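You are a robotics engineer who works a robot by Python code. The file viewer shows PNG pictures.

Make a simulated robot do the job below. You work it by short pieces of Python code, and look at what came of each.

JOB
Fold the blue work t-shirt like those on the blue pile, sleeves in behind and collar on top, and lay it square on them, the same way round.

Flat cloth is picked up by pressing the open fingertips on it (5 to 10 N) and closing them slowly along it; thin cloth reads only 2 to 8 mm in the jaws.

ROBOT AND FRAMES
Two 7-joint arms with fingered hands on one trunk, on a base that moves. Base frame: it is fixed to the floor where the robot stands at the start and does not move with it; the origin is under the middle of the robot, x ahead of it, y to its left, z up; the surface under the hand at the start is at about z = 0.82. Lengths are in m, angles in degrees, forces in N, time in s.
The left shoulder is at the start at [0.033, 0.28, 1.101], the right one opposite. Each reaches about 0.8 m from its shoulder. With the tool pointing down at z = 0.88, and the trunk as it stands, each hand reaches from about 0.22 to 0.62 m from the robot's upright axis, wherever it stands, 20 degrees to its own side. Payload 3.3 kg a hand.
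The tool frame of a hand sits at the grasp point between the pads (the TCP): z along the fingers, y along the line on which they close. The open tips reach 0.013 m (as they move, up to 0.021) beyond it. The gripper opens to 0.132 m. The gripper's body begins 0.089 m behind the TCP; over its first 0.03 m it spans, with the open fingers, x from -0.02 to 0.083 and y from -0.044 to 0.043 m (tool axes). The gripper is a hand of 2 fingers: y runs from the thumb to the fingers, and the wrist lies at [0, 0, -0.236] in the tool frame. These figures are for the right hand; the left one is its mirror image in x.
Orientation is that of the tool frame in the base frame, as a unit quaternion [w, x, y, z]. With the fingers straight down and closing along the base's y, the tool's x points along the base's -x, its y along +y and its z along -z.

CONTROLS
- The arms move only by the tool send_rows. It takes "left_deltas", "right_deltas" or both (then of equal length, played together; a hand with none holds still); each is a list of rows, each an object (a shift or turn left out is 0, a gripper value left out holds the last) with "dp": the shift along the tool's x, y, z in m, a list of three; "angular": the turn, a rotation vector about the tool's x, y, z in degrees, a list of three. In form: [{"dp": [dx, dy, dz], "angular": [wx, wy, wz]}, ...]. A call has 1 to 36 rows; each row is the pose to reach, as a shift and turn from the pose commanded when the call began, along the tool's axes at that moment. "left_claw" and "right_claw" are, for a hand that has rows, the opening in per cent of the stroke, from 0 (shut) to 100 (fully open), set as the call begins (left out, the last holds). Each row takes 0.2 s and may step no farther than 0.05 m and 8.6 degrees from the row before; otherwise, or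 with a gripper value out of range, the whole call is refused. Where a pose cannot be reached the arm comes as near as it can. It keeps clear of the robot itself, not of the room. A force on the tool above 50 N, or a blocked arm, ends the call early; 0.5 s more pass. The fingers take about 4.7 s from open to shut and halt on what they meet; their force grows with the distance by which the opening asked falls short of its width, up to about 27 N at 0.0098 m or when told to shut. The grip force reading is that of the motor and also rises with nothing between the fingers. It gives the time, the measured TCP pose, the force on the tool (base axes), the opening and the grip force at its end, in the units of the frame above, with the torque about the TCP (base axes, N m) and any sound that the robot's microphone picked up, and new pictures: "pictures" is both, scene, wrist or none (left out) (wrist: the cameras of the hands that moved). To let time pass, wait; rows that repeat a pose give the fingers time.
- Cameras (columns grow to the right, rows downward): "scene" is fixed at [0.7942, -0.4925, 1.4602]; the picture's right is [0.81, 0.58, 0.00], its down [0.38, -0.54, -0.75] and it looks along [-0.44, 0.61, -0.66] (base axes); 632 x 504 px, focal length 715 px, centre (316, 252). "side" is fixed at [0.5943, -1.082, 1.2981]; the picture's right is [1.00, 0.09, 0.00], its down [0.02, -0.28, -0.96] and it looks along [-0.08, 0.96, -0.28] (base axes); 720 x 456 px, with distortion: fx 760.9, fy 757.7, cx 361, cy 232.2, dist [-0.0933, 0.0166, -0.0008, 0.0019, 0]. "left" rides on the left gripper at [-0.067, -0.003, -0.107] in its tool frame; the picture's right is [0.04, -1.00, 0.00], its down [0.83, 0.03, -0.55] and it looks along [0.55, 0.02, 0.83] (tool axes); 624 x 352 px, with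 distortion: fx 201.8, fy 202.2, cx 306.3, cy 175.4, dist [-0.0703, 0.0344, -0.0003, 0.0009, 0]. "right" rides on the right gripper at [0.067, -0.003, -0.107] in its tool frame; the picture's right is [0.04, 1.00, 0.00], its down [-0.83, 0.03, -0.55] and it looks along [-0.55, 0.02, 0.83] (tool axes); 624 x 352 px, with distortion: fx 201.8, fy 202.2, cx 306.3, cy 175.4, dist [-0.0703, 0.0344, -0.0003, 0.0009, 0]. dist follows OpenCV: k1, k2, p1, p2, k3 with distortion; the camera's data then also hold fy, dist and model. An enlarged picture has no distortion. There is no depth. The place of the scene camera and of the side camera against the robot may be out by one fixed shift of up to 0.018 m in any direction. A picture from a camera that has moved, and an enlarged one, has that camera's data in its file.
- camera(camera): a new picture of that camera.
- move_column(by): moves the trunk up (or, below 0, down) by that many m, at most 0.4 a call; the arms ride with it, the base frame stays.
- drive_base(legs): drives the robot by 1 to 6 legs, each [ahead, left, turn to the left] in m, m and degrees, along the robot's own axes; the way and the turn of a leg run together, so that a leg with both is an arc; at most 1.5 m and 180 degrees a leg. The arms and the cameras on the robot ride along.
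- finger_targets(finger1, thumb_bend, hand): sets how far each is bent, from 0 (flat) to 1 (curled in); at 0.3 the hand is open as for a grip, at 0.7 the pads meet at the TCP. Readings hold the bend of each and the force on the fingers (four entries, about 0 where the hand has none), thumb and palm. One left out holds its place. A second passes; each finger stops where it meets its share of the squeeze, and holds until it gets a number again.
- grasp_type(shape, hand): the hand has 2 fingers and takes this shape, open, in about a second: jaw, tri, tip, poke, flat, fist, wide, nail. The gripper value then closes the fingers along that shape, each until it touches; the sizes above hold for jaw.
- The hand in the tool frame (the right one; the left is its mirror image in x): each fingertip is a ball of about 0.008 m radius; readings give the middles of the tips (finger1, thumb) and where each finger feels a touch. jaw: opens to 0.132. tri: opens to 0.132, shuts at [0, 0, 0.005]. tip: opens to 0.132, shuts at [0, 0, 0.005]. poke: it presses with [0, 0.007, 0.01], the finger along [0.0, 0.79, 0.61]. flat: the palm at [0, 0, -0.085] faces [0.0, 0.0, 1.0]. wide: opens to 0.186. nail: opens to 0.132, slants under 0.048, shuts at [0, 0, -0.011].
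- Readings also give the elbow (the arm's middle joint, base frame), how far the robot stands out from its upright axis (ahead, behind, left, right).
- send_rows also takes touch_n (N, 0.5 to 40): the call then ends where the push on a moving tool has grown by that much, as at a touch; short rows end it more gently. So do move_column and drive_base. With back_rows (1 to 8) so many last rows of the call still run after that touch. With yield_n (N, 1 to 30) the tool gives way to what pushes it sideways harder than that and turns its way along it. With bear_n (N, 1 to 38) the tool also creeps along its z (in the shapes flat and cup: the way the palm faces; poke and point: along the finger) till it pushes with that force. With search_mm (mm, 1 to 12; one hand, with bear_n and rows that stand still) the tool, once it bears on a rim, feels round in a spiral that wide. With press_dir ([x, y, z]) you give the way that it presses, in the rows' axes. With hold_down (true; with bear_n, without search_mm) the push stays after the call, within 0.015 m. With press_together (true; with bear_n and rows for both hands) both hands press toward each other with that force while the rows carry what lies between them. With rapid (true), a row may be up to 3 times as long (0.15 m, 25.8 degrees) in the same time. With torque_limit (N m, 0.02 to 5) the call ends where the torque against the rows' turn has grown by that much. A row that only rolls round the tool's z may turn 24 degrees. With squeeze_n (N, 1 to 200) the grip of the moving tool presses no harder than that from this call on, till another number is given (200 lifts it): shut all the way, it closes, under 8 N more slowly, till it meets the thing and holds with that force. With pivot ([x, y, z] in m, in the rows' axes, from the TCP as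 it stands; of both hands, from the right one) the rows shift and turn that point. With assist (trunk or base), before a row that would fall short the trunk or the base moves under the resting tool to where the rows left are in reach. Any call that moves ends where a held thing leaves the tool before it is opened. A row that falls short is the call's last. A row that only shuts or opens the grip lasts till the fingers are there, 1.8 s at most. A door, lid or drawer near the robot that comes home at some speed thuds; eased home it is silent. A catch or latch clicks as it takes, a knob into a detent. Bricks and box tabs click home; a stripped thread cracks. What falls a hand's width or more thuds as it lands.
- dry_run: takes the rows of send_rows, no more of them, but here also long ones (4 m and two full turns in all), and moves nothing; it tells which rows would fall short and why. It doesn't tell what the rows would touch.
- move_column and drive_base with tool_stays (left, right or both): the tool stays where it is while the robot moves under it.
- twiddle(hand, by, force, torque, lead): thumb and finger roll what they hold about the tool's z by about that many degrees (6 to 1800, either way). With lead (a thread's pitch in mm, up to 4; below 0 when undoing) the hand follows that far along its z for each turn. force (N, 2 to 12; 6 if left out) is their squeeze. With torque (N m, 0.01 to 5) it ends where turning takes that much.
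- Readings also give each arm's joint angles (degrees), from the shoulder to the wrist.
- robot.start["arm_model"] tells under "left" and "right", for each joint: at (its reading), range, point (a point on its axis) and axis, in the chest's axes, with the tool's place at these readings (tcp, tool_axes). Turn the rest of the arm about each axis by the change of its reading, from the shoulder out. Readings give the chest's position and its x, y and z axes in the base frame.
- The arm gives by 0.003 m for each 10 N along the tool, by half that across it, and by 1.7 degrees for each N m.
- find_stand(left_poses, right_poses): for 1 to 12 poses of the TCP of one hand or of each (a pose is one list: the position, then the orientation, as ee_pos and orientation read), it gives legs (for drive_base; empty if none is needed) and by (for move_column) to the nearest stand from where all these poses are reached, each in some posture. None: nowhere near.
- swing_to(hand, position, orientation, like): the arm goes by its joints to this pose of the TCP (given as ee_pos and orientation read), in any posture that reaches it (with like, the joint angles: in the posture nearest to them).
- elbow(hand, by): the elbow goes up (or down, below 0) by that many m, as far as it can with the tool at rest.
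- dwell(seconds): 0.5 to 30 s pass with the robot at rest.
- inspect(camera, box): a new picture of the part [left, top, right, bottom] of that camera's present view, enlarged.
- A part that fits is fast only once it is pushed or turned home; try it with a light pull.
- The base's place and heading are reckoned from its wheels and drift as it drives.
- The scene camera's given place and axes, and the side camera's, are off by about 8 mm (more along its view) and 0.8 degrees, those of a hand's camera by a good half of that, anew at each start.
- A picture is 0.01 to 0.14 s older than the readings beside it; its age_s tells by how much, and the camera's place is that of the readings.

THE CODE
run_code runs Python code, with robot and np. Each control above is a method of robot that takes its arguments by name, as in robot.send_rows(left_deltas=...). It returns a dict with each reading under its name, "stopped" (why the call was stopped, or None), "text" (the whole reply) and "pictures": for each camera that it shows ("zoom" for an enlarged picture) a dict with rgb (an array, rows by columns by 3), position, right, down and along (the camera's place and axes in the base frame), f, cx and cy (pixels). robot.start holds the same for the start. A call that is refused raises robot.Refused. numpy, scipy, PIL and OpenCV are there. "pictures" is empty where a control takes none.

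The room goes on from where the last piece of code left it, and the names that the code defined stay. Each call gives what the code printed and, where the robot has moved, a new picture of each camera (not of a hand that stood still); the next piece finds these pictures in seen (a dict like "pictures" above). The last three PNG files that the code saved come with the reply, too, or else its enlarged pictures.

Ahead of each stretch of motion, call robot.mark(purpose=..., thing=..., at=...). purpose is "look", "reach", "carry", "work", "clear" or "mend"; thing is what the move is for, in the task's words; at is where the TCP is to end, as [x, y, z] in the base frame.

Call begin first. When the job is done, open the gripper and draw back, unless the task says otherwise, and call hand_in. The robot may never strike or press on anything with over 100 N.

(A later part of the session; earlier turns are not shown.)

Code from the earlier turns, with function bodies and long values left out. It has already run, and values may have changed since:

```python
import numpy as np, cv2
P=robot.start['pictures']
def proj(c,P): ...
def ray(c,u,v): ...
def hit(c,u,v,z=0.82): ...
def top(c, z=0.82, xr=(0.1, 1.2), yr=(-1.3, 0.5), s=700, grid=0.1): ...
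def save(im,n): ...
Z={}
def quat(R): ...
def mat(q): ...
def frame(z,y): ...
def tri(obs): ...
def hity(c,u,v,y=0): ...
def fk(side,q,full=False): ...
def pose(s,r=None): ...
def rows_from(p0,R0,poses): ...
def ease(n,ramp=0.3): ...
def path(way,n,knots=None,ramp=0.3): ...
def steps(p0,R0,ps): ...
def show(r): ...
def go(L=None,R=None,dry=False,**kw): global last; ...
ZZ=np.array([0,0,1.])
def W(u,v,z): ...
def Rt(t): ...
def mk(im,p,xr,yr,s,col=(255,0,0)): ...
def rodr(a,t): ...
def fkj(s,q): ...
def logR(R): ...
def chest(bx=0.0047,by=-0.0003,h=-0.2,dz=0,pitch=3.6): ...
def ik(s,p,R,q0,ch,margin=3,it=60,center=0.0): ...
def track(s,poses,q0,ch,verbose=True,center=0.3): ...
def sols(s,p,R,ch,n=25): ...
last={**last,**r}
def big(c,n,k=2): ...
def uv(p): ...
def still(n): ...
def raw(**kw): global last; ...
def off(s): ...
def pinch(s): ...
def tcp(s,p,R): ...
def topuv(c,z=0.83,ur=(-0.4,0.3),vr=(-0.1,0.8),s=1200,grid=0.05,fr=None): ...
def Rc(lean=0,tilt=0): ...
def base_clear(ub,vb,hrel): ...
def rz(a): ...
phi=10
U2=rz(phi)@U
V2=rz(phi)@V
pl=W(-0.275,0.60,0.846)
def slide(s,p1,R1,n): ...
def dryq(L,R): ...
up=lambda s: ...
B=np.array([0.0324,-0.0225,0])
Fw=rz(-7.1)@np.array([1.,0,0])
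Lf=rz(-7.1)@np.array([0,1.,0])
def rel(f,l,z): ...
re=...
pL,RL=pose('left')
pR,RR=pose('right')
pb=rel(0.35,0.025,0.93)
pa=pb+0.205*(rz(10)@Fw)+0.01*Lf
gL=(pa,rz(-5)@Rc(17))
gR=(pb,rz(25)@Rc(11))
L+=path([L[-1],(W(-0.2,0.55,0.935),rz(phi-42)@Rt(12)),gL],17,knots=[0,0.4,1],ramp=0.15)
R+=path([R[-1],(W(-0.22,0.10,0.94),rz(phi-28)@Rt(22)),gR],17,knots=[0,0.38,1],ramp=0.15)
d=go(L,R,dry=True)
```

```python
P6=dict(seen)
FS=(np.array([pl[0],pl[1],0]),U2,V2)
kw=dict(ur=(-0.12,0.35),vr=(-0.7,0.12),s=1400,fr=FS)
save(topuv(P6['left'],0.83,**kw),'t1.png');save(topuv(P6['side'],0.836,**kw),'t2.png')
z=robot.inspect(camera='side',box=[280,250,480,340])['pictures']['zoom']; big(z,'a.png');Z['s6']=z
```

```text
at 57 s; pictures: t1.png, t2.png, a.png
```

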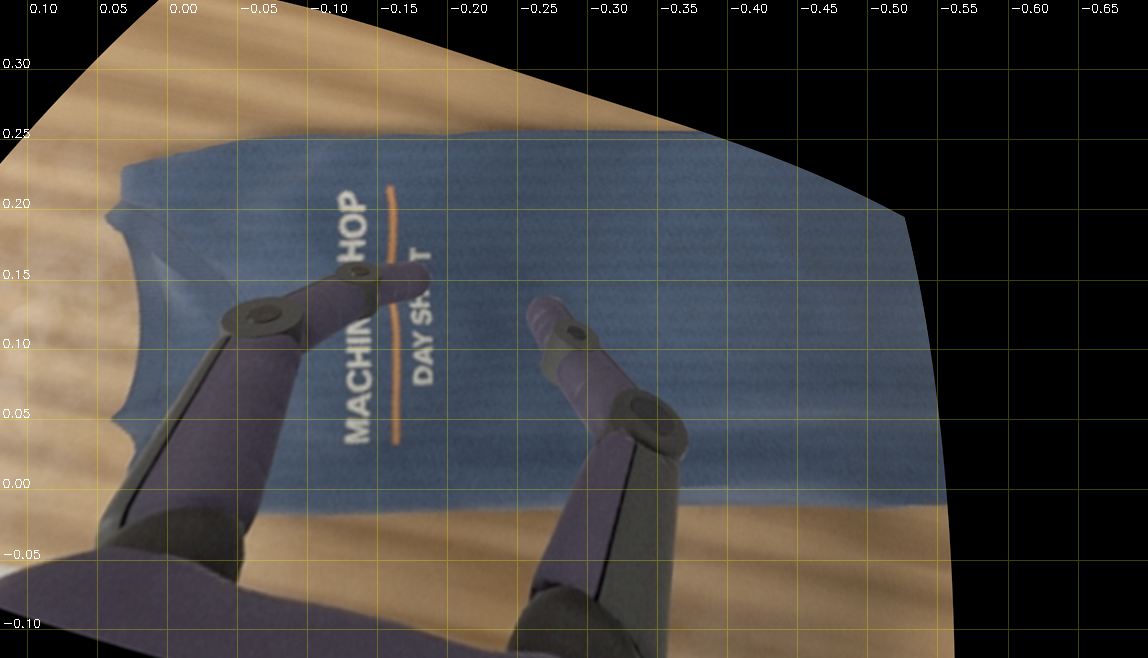

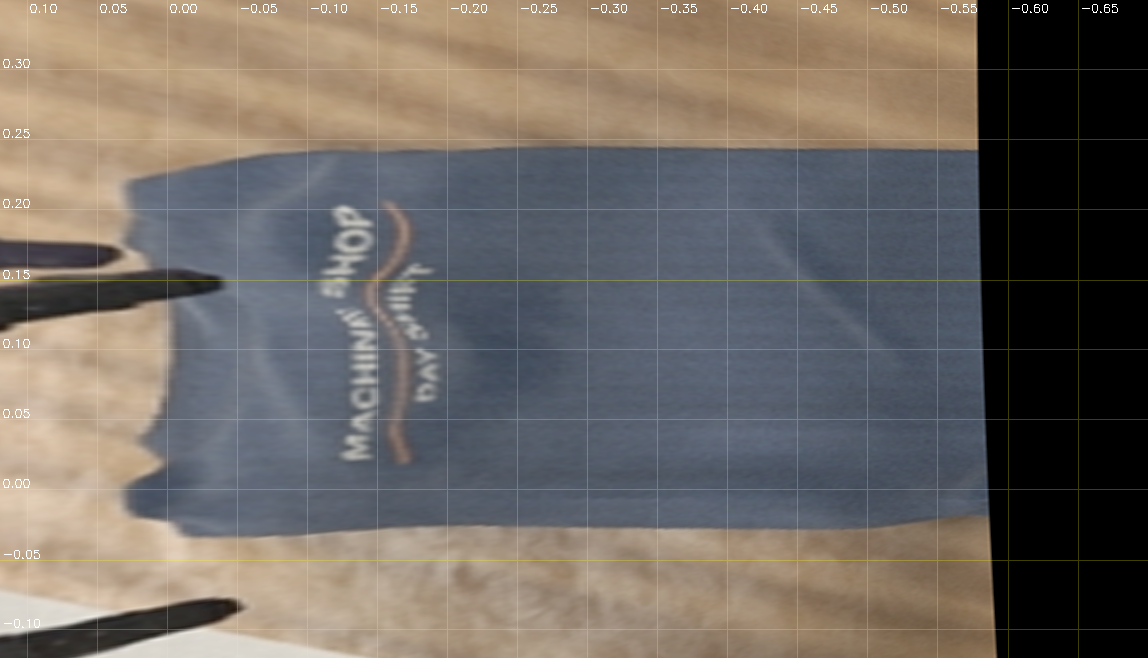

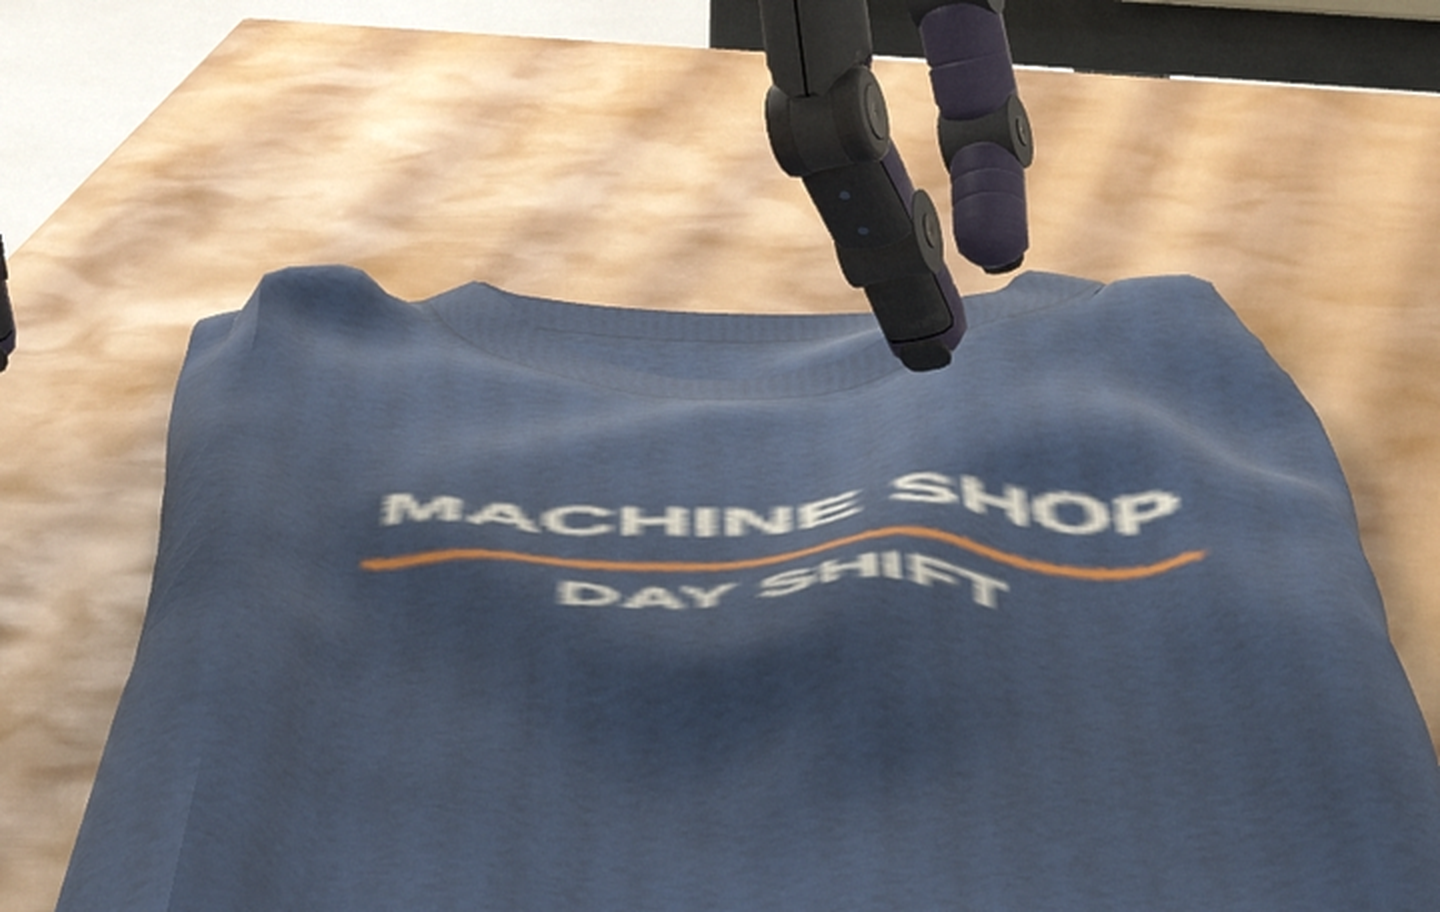

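```python
def SW(u,v,z): return FS[0]+u*U2+v*V2+z*ZZ
tgt=SW(0.010,0.0,0); d=tgt-rel(0.352,0.025,0)
leg=[float(d@Fw),float(d@Lf),0.0];print(leg)
robot.mark(purpose='reach',thing='blue work t-shirt',at=SW(0.01,0,0.836).round(3).tolist())
r=robot.drive_base(legs=[leg]); last={**last,**r}; show(r)
```

```text
[0.0145236129137425, 0.24964165303817107, 0.0]
t 58.6 stopped None
left [0.6335, 0.2248, 0.9308] z [ 0.29 -0.06 -0.96] F [0.2, -0.1, -0.1] w 0.0437 g 0.0 tips [[-0.0003, 0.029, 0.0051], [-0.0008, -0.03, 0.0051]] q [124.2, -11.1, -128.5, 56.5, -59.3, 33.4, -112.4]
right [0.4277, 0.2045, 0.9295] z [ 0.18  0.06 -0.98] F [0.2, 0.3, -0.2] w 0.0437 g 0.0 tips [[-0.0005, 0.0288, 0.0046], [-0.0004, -0.0298, 0.0039]] q [130.0, -9.2, -100.7, 95.7, -67.5, 23.1, 83.7]
base [0.0778, 0.2253, -7.1] chest [0.0952, 0.2242, 1.1013] [0.9903, -0.1231, -0.0639]
at 59 s; pictures: scene, right, left, side
```

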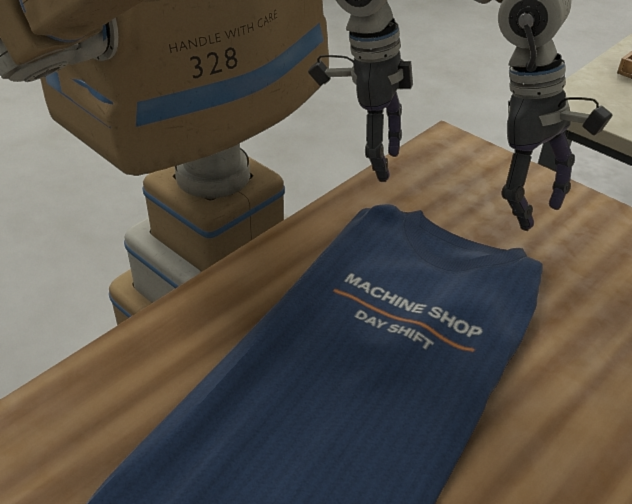

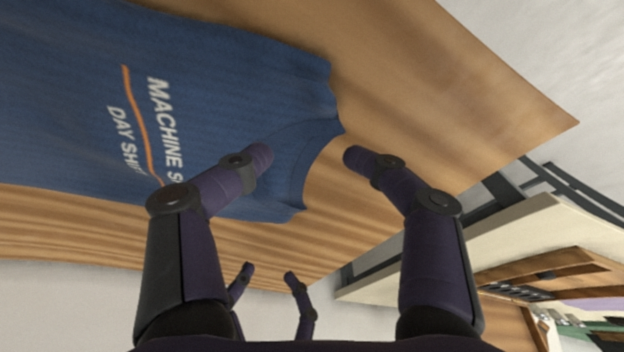

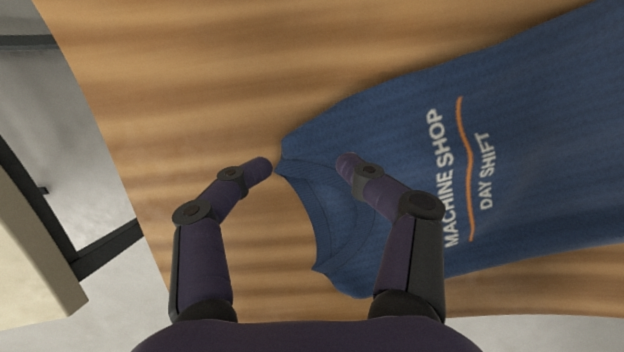

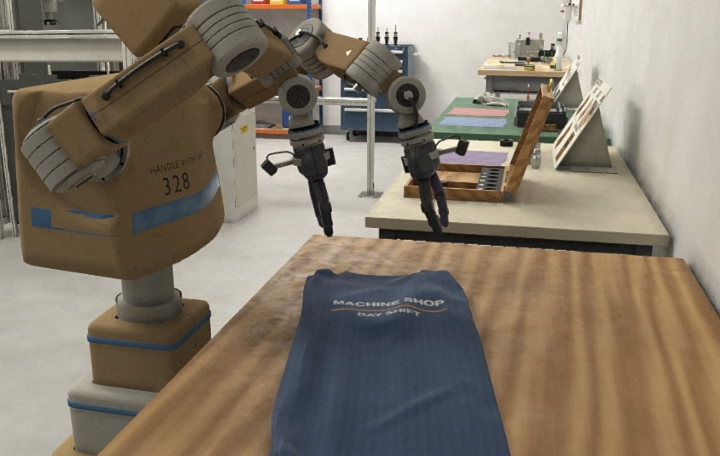

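```python
P7=dict(seen)
kw=dict(ur=(-0.06,0.30),vr=(-0.2,0.1),s=2000,fr=FS,grid=0.02)
a=topuv(P7['left'],0.833,**kw);b=topuv(P7['right'],0.833,**kw)
save(np.hstack([a,b]),'t1.png')
z=robot.inspect(camera='right',box=[220,20,380,150])['pictures']['zoom']; big(z,'a.png');Z['r7']=z
z=robot.inspect(camera='scene',box=[340,180,560,330])['pictures']['zoom']; big(z,'b.png');Z['s7']=z
def suv(p): d=np.asarray(p)-FS[0]; return np.round([d@U2,d@V2,p[2]],4)
for k,a,b in [('collarN',(346,132),(311,269)),('collarF',(307,208),(275,172)),('lineA',(125,66),(471,241))]:
    p,e=tri([(P7['right'],*a),(P7['left'],*b)]);print(k,suv(p),np.round(e,4))
```

```text
collarN [0.039  0.0594 0.8104] [0.0002 0.0002]
collarF [0.1948 0.0577 0.8146] [0.0003 0.0003]
lineA [ 0.0255 -0.1667  0.8223] [0.0036 0.0036]
at 59 s; pictures: t1.png, a.png, b.png
```

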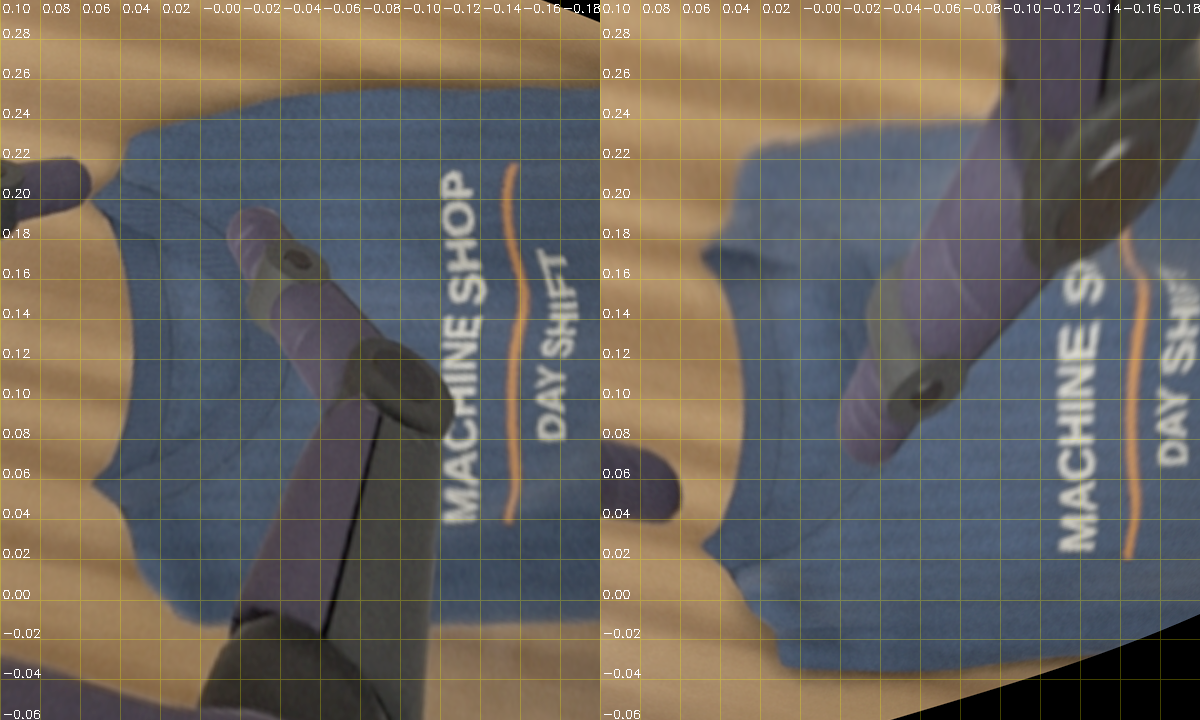

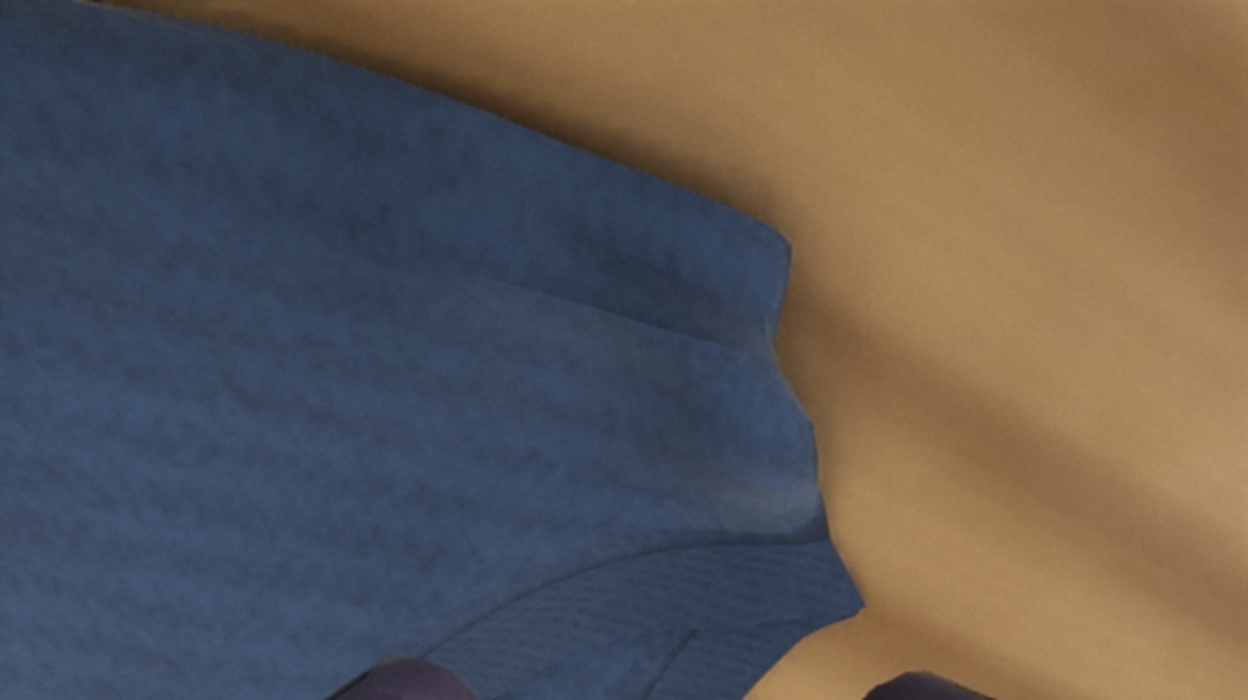

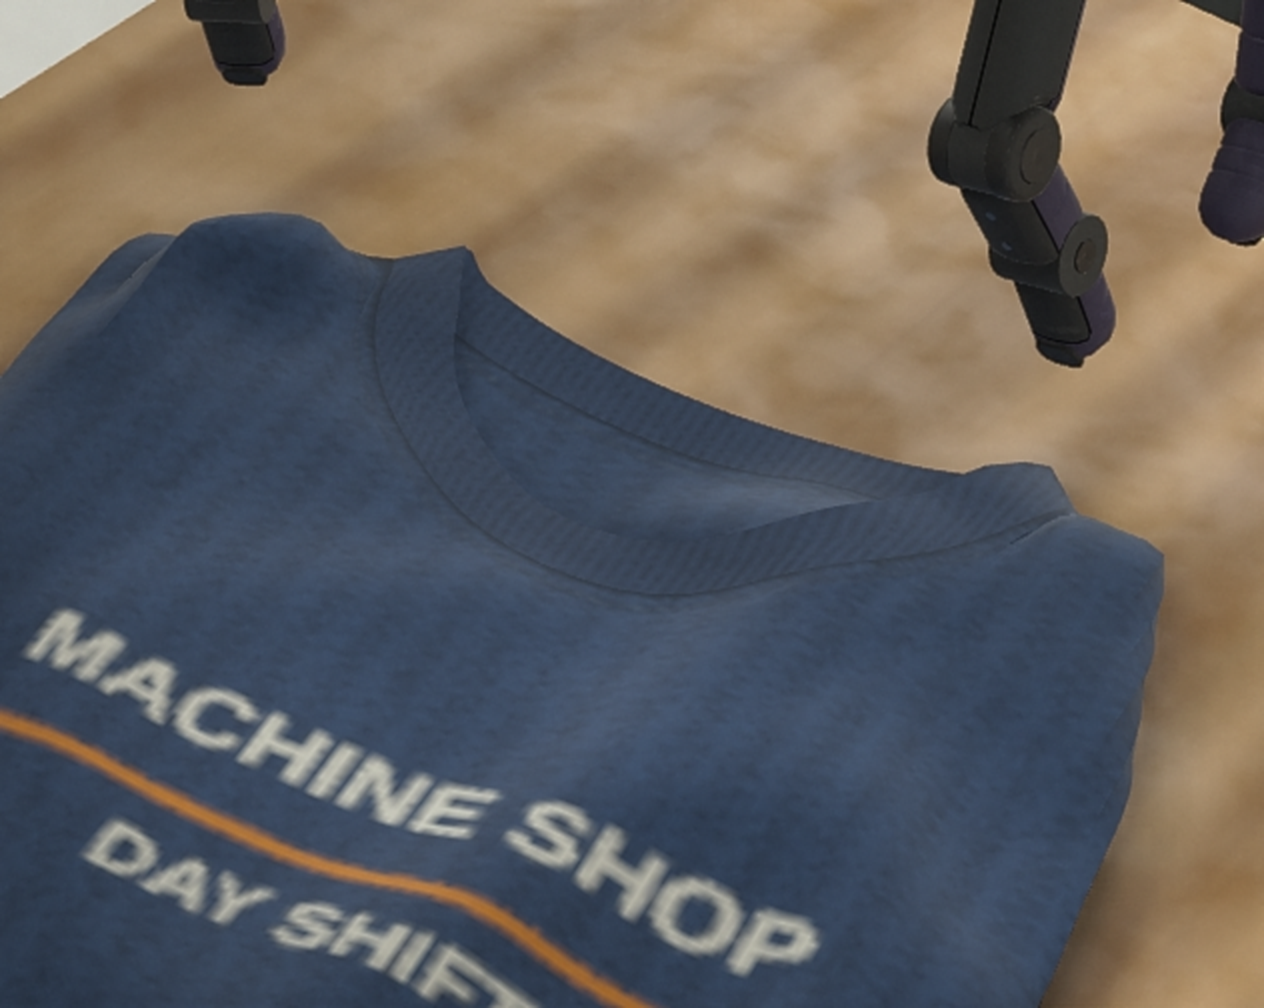

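```python
for s in ('right','left'):
    c=P7[s];im=cv2.resize(c['rgb'],None,fx=4,fy=4,interpolation=cv2.INTER_CUBIC)
    for h in ('right','left'):
        p,R=pose(h)
        for t in last[h+'_fingertips']:
            w=p+R@np.array(t);q=proj(c,w)
            if np.isfinite(q).all():
                rr=0.008*202/np.linalg.norm(w-c['position'])
                cv2.circle(im,(int((q[0]+.5)*4),int((q[1]+.5)*4)),int(rr*4),(255,255,0),1)
    save(im[440:1240,800:1700],s+'.png')
c=P7['side'];im=cv2.resize(c['rgb'],None,fx=4,fy=4,interpolation=cv2.INTER_CUBIC)
c2=P7['scene'];im2=cv2.resize(c2['rgb'],None,fx=4,fy=4,interpolation=cv2.INTER_CUBIC)
for cc,ii in ((c,im),(c2,im2)):
  for h in ('right','left'):
    p,R=pose(h)
    for t in last[h+'_fingertips']:
        w=p+R@np.array(t);q=proj(cc,w);rr=0.008*cc['f']/np.linalg.norm(w-cc['position'])
        cv2.circle(ii,(int((q[0]+.5)*4),int((q[1]+.5)*4)),int(rr*4),(255,255,0),1)
save(np.vstack([im[700:1100,1150:2100],im2[560:1000,1400:2350]]),'a.png')
```

```text
at 59 s; pictures: right.png, left.png, a.png
```

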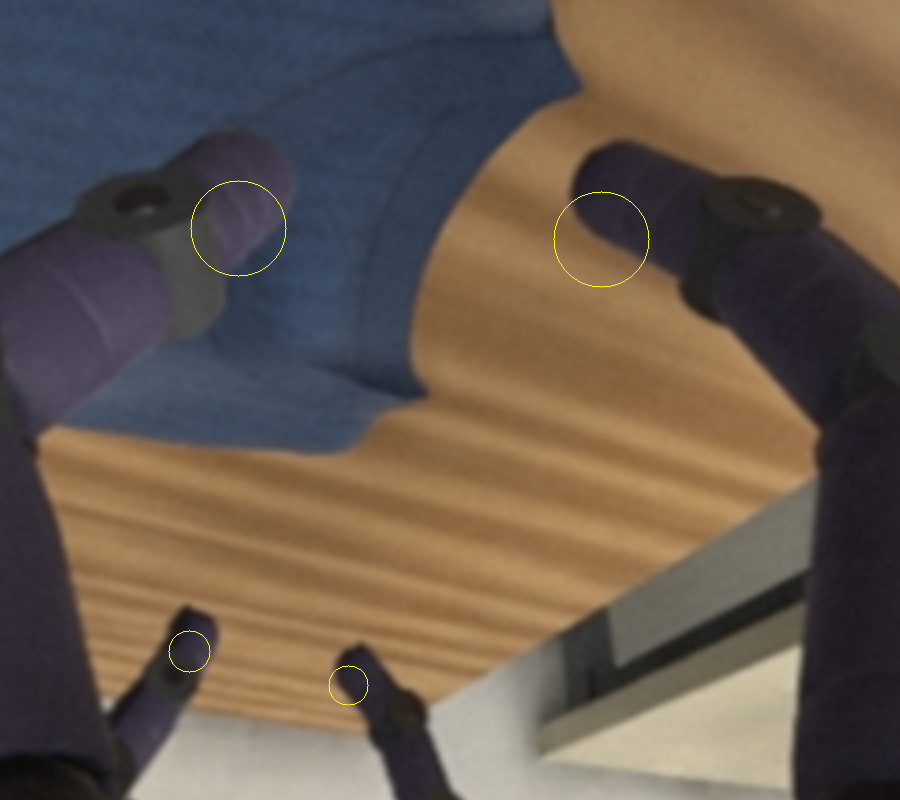

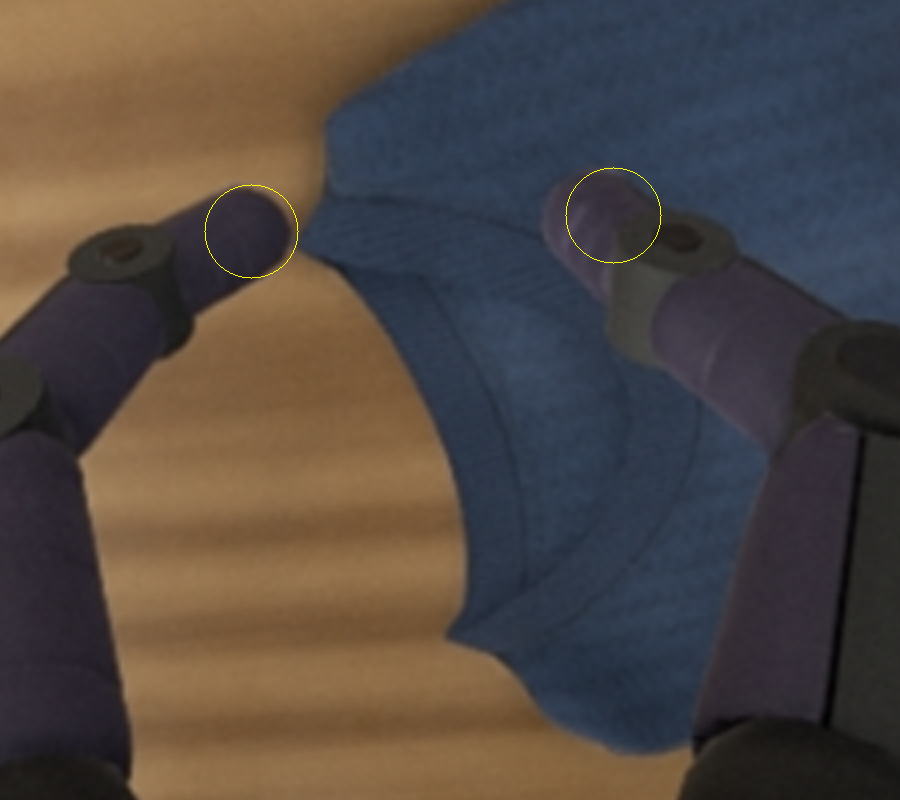

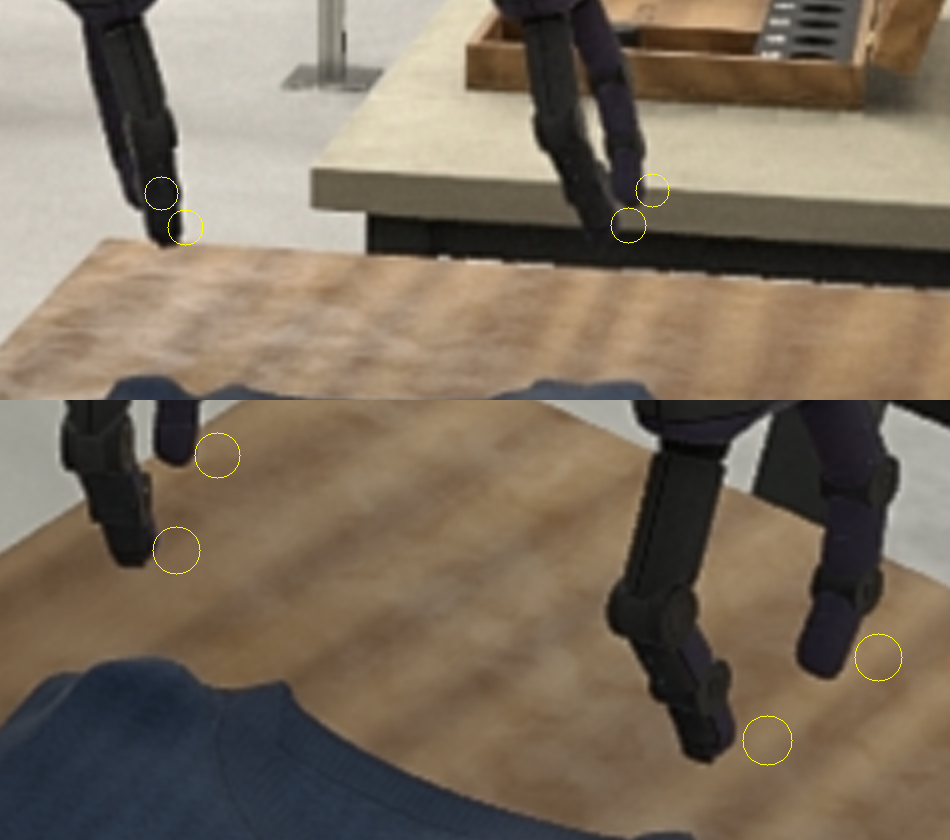

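```python
DEL={'right':np.array([-0.0017,0.008,0.005]),'left':np.array([0.0025,-0.0005,-0.005])}
def cal(c,s):
    c=dict(c);d=DEL[s];c['position']=c['position']+d[0]*c['right']+d[1]*c['down']+d[2]*c['along'];return c
cl,cr=cal(P7['left'],'left'),cal(P7['right'],'right')
for k,a,b in [('collarN',(345,132.5),(311.5,268.5)),('collarF',(306.5,209),(275,171.5)),('lineA',(125,66),(471,241))]:
    p,e=tri([(cr,*a),(cl,*b)]);print(k,suv(p),np.round(e,4))
kw=dict(ur=(-0.06,0.30),vr=(-0.2,0.1),s=2000,fr=FS,grid=0.02)
save(np.hstack([topuv(cl,0.83,**kw),topuv(cr,0.83,**kw)]),'t1.png')
c1,c2=cal(Z['a'],'right'),cal(Z['p2'],'right')
for z in (0.86,0.87):
    print(z,'shR',hit(c2,143/2,185/2,z).round(3),'shL',hit(c1,712/2,335/2,z).round(3),'botR',hit(c2,365/2,572/2,z).round(3),'botL',hit(c1,685/2,655/2,z).round(3),'colL',hit(c1,525/2,187/2,z).round(3),'colR',hit(c1,5/2,22/2,z).round(3),'line',np.linalg.norm(hit(c1,585/2,522/2,z)-hit(c1,42/2,392/2,z)).round(3))
c0=cal(P['right'],'right')
for k,(u,v) in {'hemN':(568,311),'hemF':(648,806),'collar':(1480,657),'lineA':(1246,613),'lineB':(1153,765)}.items():
    print(k,np.round(hit(c0,(u+.5)/3-.5,(v+.5)/3-.5,0.823),3))
```

```text
collarN [0.0449 0.0553 0.8205] [0.0009 0.0009]
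collarF [0.1972 0.0545 0.8239] [0.001 0.001]
lineA [ 0.032  -0.1637  0.8312] [0.0011 0.0011]
0.86 shR [ 0.48  -0.897  0.86 ] shL [ 0.619 -0.635  0.86 ] botR [ 0.763 -1.054  0.86 ] botL [ 0.892 -0.797  0.86 ] colL [ 0.539 -0.665  0.86 ] colR [ 0.471 -0.801  0.86 ] line 0.212
0.87 shR [ 0.474 -0.876  0.87 ] shL [ 0.608 -0.621  0.87 ] botR [ 0.748 -1.028  0.87 ] botL [ 0.873 -0.777  0.87 ] colL [ 0.531 -0.65   0.87 ] colR [ 0.466 -0.782  0.87 ] line 0.205
hemN [ 0.389 -0.396  0.823]
hemF [ 0.873 -0.455  0.823]
collar [0.636 0.271 0.823]
lineA [0.595 0.057 0.823]
lineB [0.785 0.035 0.823]
at 59 s; pictures: t1.png
```

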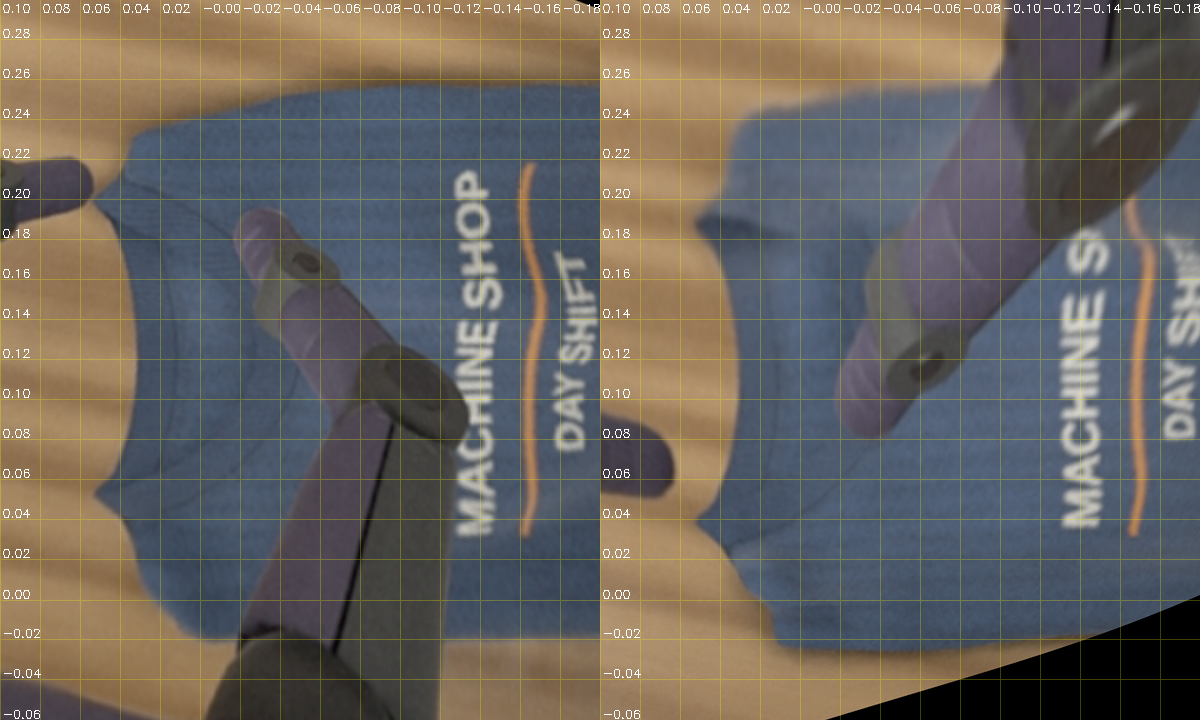

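```python
def setbase():
    global B,Fw,Lf,HD
    x,y,HD=last['robot x, y, heading'];B=np.array([x,y,0]);Fw=rz(HD)@np.array([1.,0,0]);Lf=rz(HD)@np.array([0,1.,0])
setbase()
def Rh(azi,tilt,toe=0,roll=0):
    # hand points along azimuth azi (deg, world), tilt from straight down; thumb on top; toe turns it about the closing axis
    d=rz(azi)@np.array([1.,0,0]);t=np.radians(tilt)
    R=frame(np.sin(t)*d-np.cos(t)*ZZ,-np.cos(t)*d-np.sin(t)*ZZ)
    return R@rodr([0,1,0],np.radians(toe))@rodr([0,0,1],np.radians(roll))
print(Rh(0,90,10)[:,2])
def two(f,l,z,skew,tilt,toeL,toeR,half=0.108):
    azi=HD+skew;w=rz(azi)@np.array([0,1.,0]);c=rel(f,l,z)
    return (c+half*w,Rh(azi,tilt,toeL)),(c-half*w,Rh(azi,tilt,toeR))
def short(t): return 'ok' if 'every' in t else str(re.findall(r'(left|right) hand would fall short: row ([\d, ]+) \(row \d+: (.{14}).*?short by ([\d.]+)',t))
for skew,l in ((-14,0.0),(-8,0.0)):
  for f in (0.74,0.76,0.78):
    for toe in (12,25):
        a=[two(0.40,0,1.1,-40,25,0,0),two(0.42,0,1.3,skew,70,toe+skew,-toe+skew),two(0.6,l,1.3,skew,85,toe+skew,-toe+skew),two(f,l,1.2,skew,90,toe+skew,-toe+skew)]
        print(skew,f,toe,short(dryq([x[0] for x in a],[x[1] for x in a])))
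```

```text
[ 9.84807753e-01 -1.73648178e-01 -6.03020831e-17]
-14 0.74 12 [('right', '2', 'joint 1, 5 at ', '0.149')]
-14 0.74 25 ok
-14 0.76 12 [('right', '2', 'joint 1, 5 at ', '0.149')]
-14 0.76 25 ok
-14 0.78 12 [('right', '2', 'joint 1, 5 at ', '0.149')]
-14 0.78 25 [('left', '4', 'the arm is str', '0.011')]
-8 0.74 12 [('right', '2', 'joint 1, 5 at ', '0.144')]
-8 0.74 25 ok
-8 0.76 12 [('right', '2', 'joint 1, 5 at ', '0.144')]
-8 0.76 25 ok
-8 0.78 12 [('right', '2', 'joint 1, 5 at ', '0.144')]
-8 0.78 25 ok
at 59 s; pictures: scene, side
```

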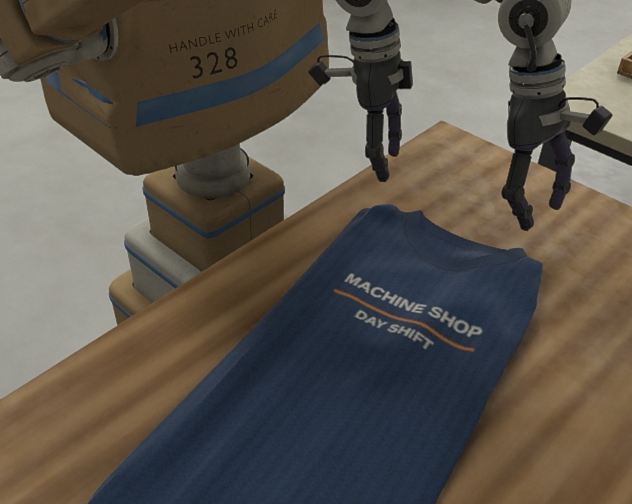

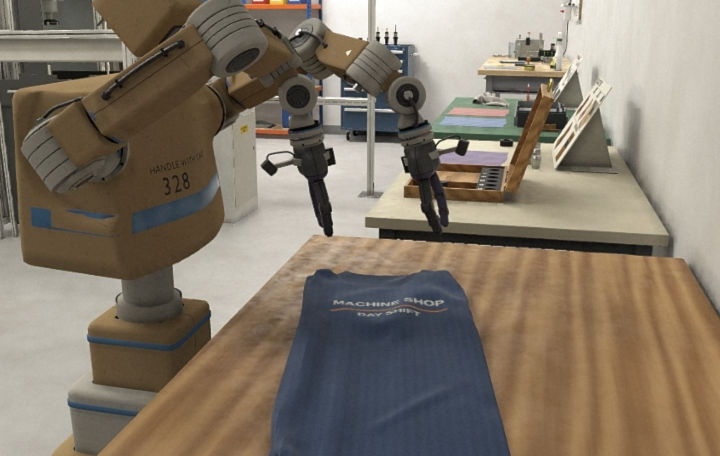

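```python
for zrel in (1.54,1.39,1.26):
  for f in (0.36,0.45):
    out=[]
    for tilt in (55,65,75,85,100):
        a=[two(0.40,0,1.05,-45,15,0,0),two(0.42,0,1.15,-20,45,10,-30),two(f,0,(zrel+1.15)/2,-8,(tilt+45)/2+8,17,-33),two(f,0,zrel,-8,tilt,17,-33)]
        t=short(dryq([x[0] for x in a],[x[1] for x in a]));out.append((tilt,t if t=='ok' else re.findall(r"'(left|right)', '([\d, ]+)', '(.*?)', '([\d.]+)'",t)))
    print(zrel,f);[print('   ',o) for o in out]
```

```text
1.54 0.36
    (55, [('left', '4', 'joint 1, 5 at ', '0.156'), ('right', '4', 'joint 1, 5 at ', '0.155')])
    (65, [('left', '4', 'joint 1, 5 at ', '0.127'), ('right', '4', 'joint 1, 5 at ', '0.135')])
    (75, [('left', '4', 'joint 1, 5 at ', '0.083'), ('right', '4', 'joint 1, 5 at ', '0.107')])
    (85, [('right', '4', 'joint 1, 5 at ', '0.049')])
    (100, 'ok')
1.54 0.45
    (55, [('left', '4', 'joint 1, 3 at ', '0.084'), ('right', '4', 'joint 1, 3 at ', '0.053')])
    (65, [('left', '4', 'joint 1, 3 at ', '0.042'), ('right', '4', 'joint 1, 3 at ', '0.016')])
    (75, 'ok')
    (85, 'ok')
    (100, 'ok')
1.39 0.36
    (55, [('left', '4', 'joint 1, 5 at ', '0.015'), ('right', '4', 'joint 1, 5 at ', '0.011')])
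    (65, 'ok')
    (75, 'ok')
    (85, 'ok')
    (100, 'ok')
1.39 0.45
    (55, 'ok')
    (65, 'ok')
    (75, 'ok')
    (85, 'ok')
    (100, 'ok')
1.26 0.36
    (55, 'ok')
    (65, 'ok')
    (75, [('right', '3', 'joint 1, 4 at ', '0.008')])
    (85, [('right', '3, 4', 'joint 1, 4 at ', '0.022')])
    (100, [('left', '3, 4', 'joint 4 at its', '0.02'), ('right', '3, 4', 'joint 4 at its', '0.034')])
1.26 0.45
    (55, 'ok')
    (65, 'ok')
    (75, 'ok')
    (85, 'ok')
    (100, 'ok')
at 59 s; pictures: scene, side
```

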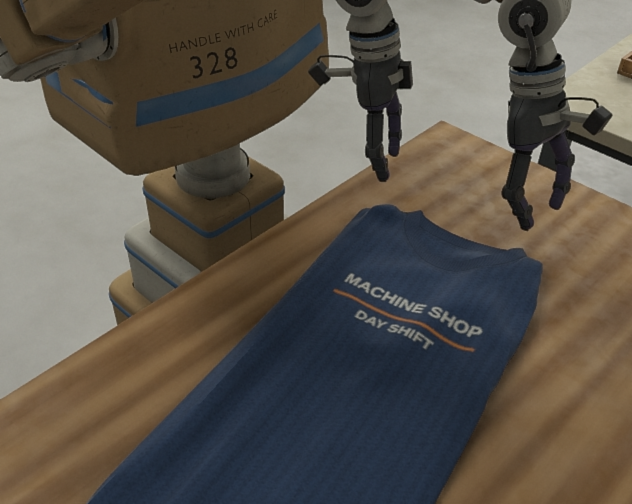

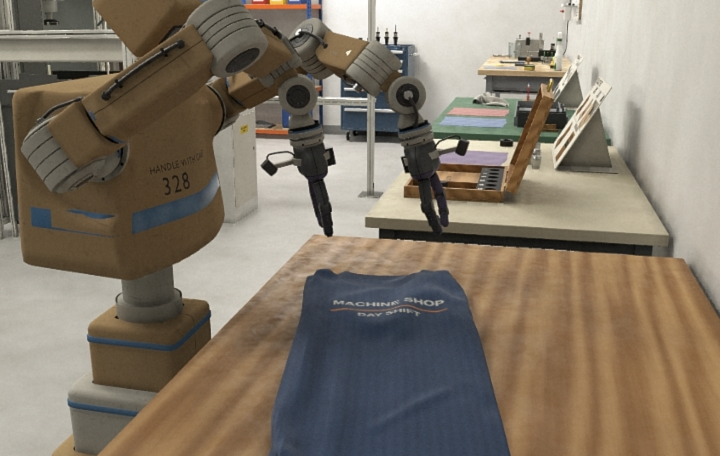

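```python
RL0=rz(10-9)@Rc(15);RR0=rz(10+11)@Rc(10)
def tip_tcp(p,R): return (p-R@np.array([0,0,0.005]),R)
gl=SW(0.223,-0.011,0.845);gr=SW(0.003,-0.021,0.845)
L=path([pose('left'),tip_tcp(gl,RL0)],6);R=path([pose('right'),tip_tcp(gr,RR0)],6)
ext=lambda A:A+[(A[-1][0]+A[-1][1][:,2]*0.015,A[-1][1])]
t=dryq(ext(L),ext(R));print(t)
if 'every' in t:
    robot.mark(purpose='reach',thing='blue work t-shirt',at=SW(0.223,-0.011,0.836).round(3).tolist())
    r=go(L,R)
    for cam in ('right','left'):
        z=robot.inspect(camera=cam,box=[200,70,420,215])['pictures']['zoom']; big(z,cam+'.png')
```

```text
left hand would fall short: row 4, 5, 6, 7 (row 4: the arm would meet the robot's body; short by 0.017 m and 1.0 degrees; the last pose is in reach with the trunk moved b
at 59 s; pictures: scene, side
```

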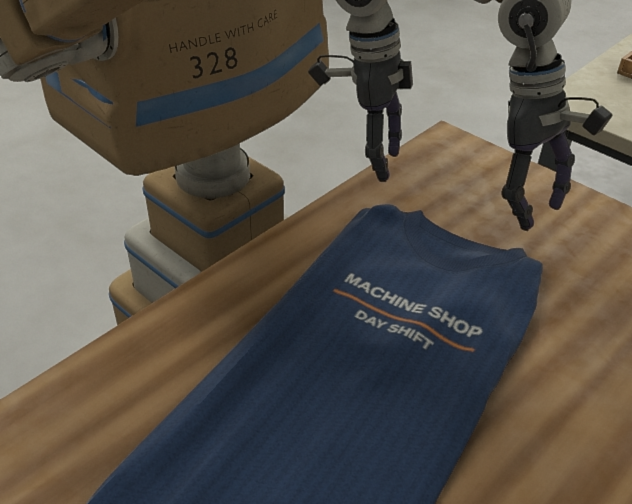

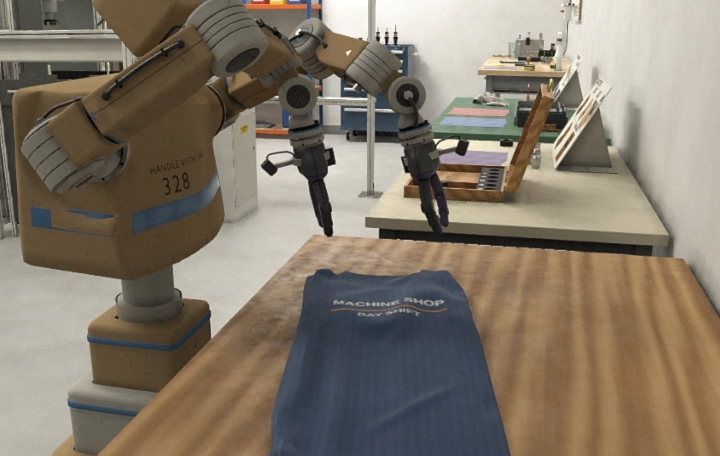

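```python
for yaw,ln in ((-12,20),(-15,18),(-15,22),(-15,26),(-20,20),(-20,24)):
    RL0=rz(10+yaw)@Rc(ln)
    L=path([pose('left'),tip_tcp(gl,RL0)],6)
    print(yaw,ln,short(dryq(ext(L),ext(R))))
```

```text
-12 20 ok
-15 18 ok
-15 22 ok
-15 26 ok
-20 20 ok
-20 24 ok
at 59 s; pictures: scene, side
```

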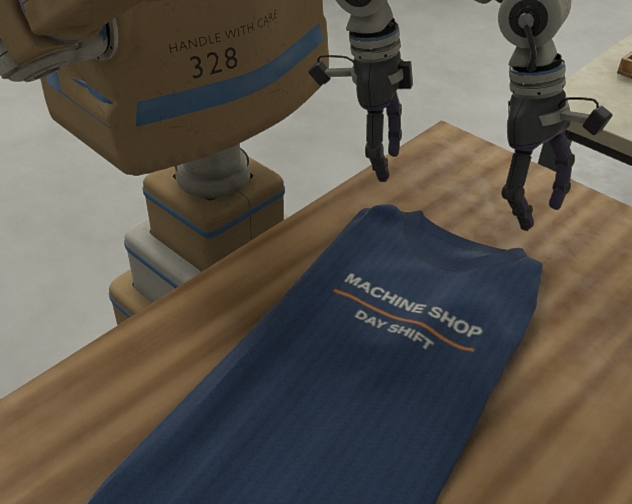

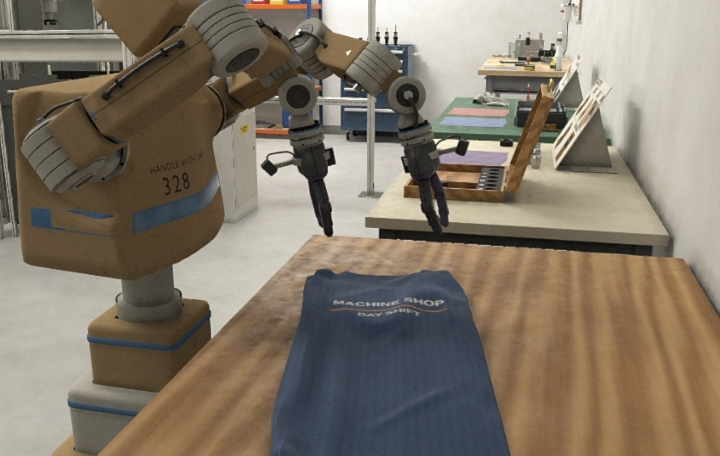

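```python
RL0=rz(10-14)@Rc(19)
gl=SW(0.218,-0.011,0.843);gr=SW(0.002,-0.021,0.843)
L=path([pose('left'),tip_tcp(gl,RL0)],6);R=path([pose('right'),tip_tcp(gr,RR0)],6)
t=dryq(ext(L),ext(R));print(t)
if 'every' in t:
    robot.mark(purpose='reach',thing='blue work t-shirt',at=SW(0.223,-0.011,0.836).round(3).tolist())
    r=go(L,R)
    r=raw(left_deltas=still(5),right_deltas=still(5),bear_n=7)
    for cam in ('right','left'):
        z=robot.inspect(camera=cam,box=[200,70,420,215])['pictures']['zoom']; big(z,cam+'.png')
    print(suv(pinch('left')),suv(pinch('right')))
```

```text
every row is in reach
t 60.2 stopped None
left [0.6368, 0.2056, 0.8478] z [ 0.32 -0.06 -0.95] F [0.0, -0.1, 0.3] w 0.0437 g 0.1 tips [[-0.0003, 0.029, 0.0051], [-0.0008, -0.03, 0.0051]] q [112.5, -13.2, -126.8, 54.5, -57.4, 20.6, -109.9]
right [0.4223, 0.1835, 0.8475] z [ 0.17  0.04 -0.98] F [0.1, 0.1, -0.3] w 0.0437 g 0.0 tips [[-0.0005, 0.0288, 0.0046], [-0.0004, -0.0298, 0.0039]] q [119.4, -8.5, -106.6, 101.9, -65.0, 10.7, 89.8]
base [0.0778, 0.2251, -7.1] chest [0.0954, 0.2249, 1.101] [0.9903, -0.1234, -0.064]
t 61.7 stopped None
left [0.6399, 0.2051, 0.8379] z [ 0.32 -0.06 -0.95] F [-0.8, 0.1, 2.7] w 0.0419 g 0.1 tips [[0.0, 0.0283, 0.0061], [-0.0006, -0.0303, 0.0047]] q [110.9, -13.9, -127.9, 52.7, -56.5, 20.6, -110.4]
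right [0.4242, 0.1845, 0.8375] z [ 0.17  0.04 -0.98] F [-0.3, -0.3, 1.2] w 0.0439 g 0.1 tips [[-0.0005, 0.0288, 0.0046], [-0.0004, -0.0298, 0.0039]] q [118.0, -9.1, -107.7, 100.9, -64.5, 9.5, 89.2]
base [0.0778, 0.2251, -7.1] chest [0.0949, 0.2249, 1.101] [0.9903, -0.1234, -0.0636]
[ 0.2213 -0.0124  0.8329] [ 0.0043 -0.0202  0.8334]
at 62 s; pictures: scene, right, left, side, right.png, left.png
```

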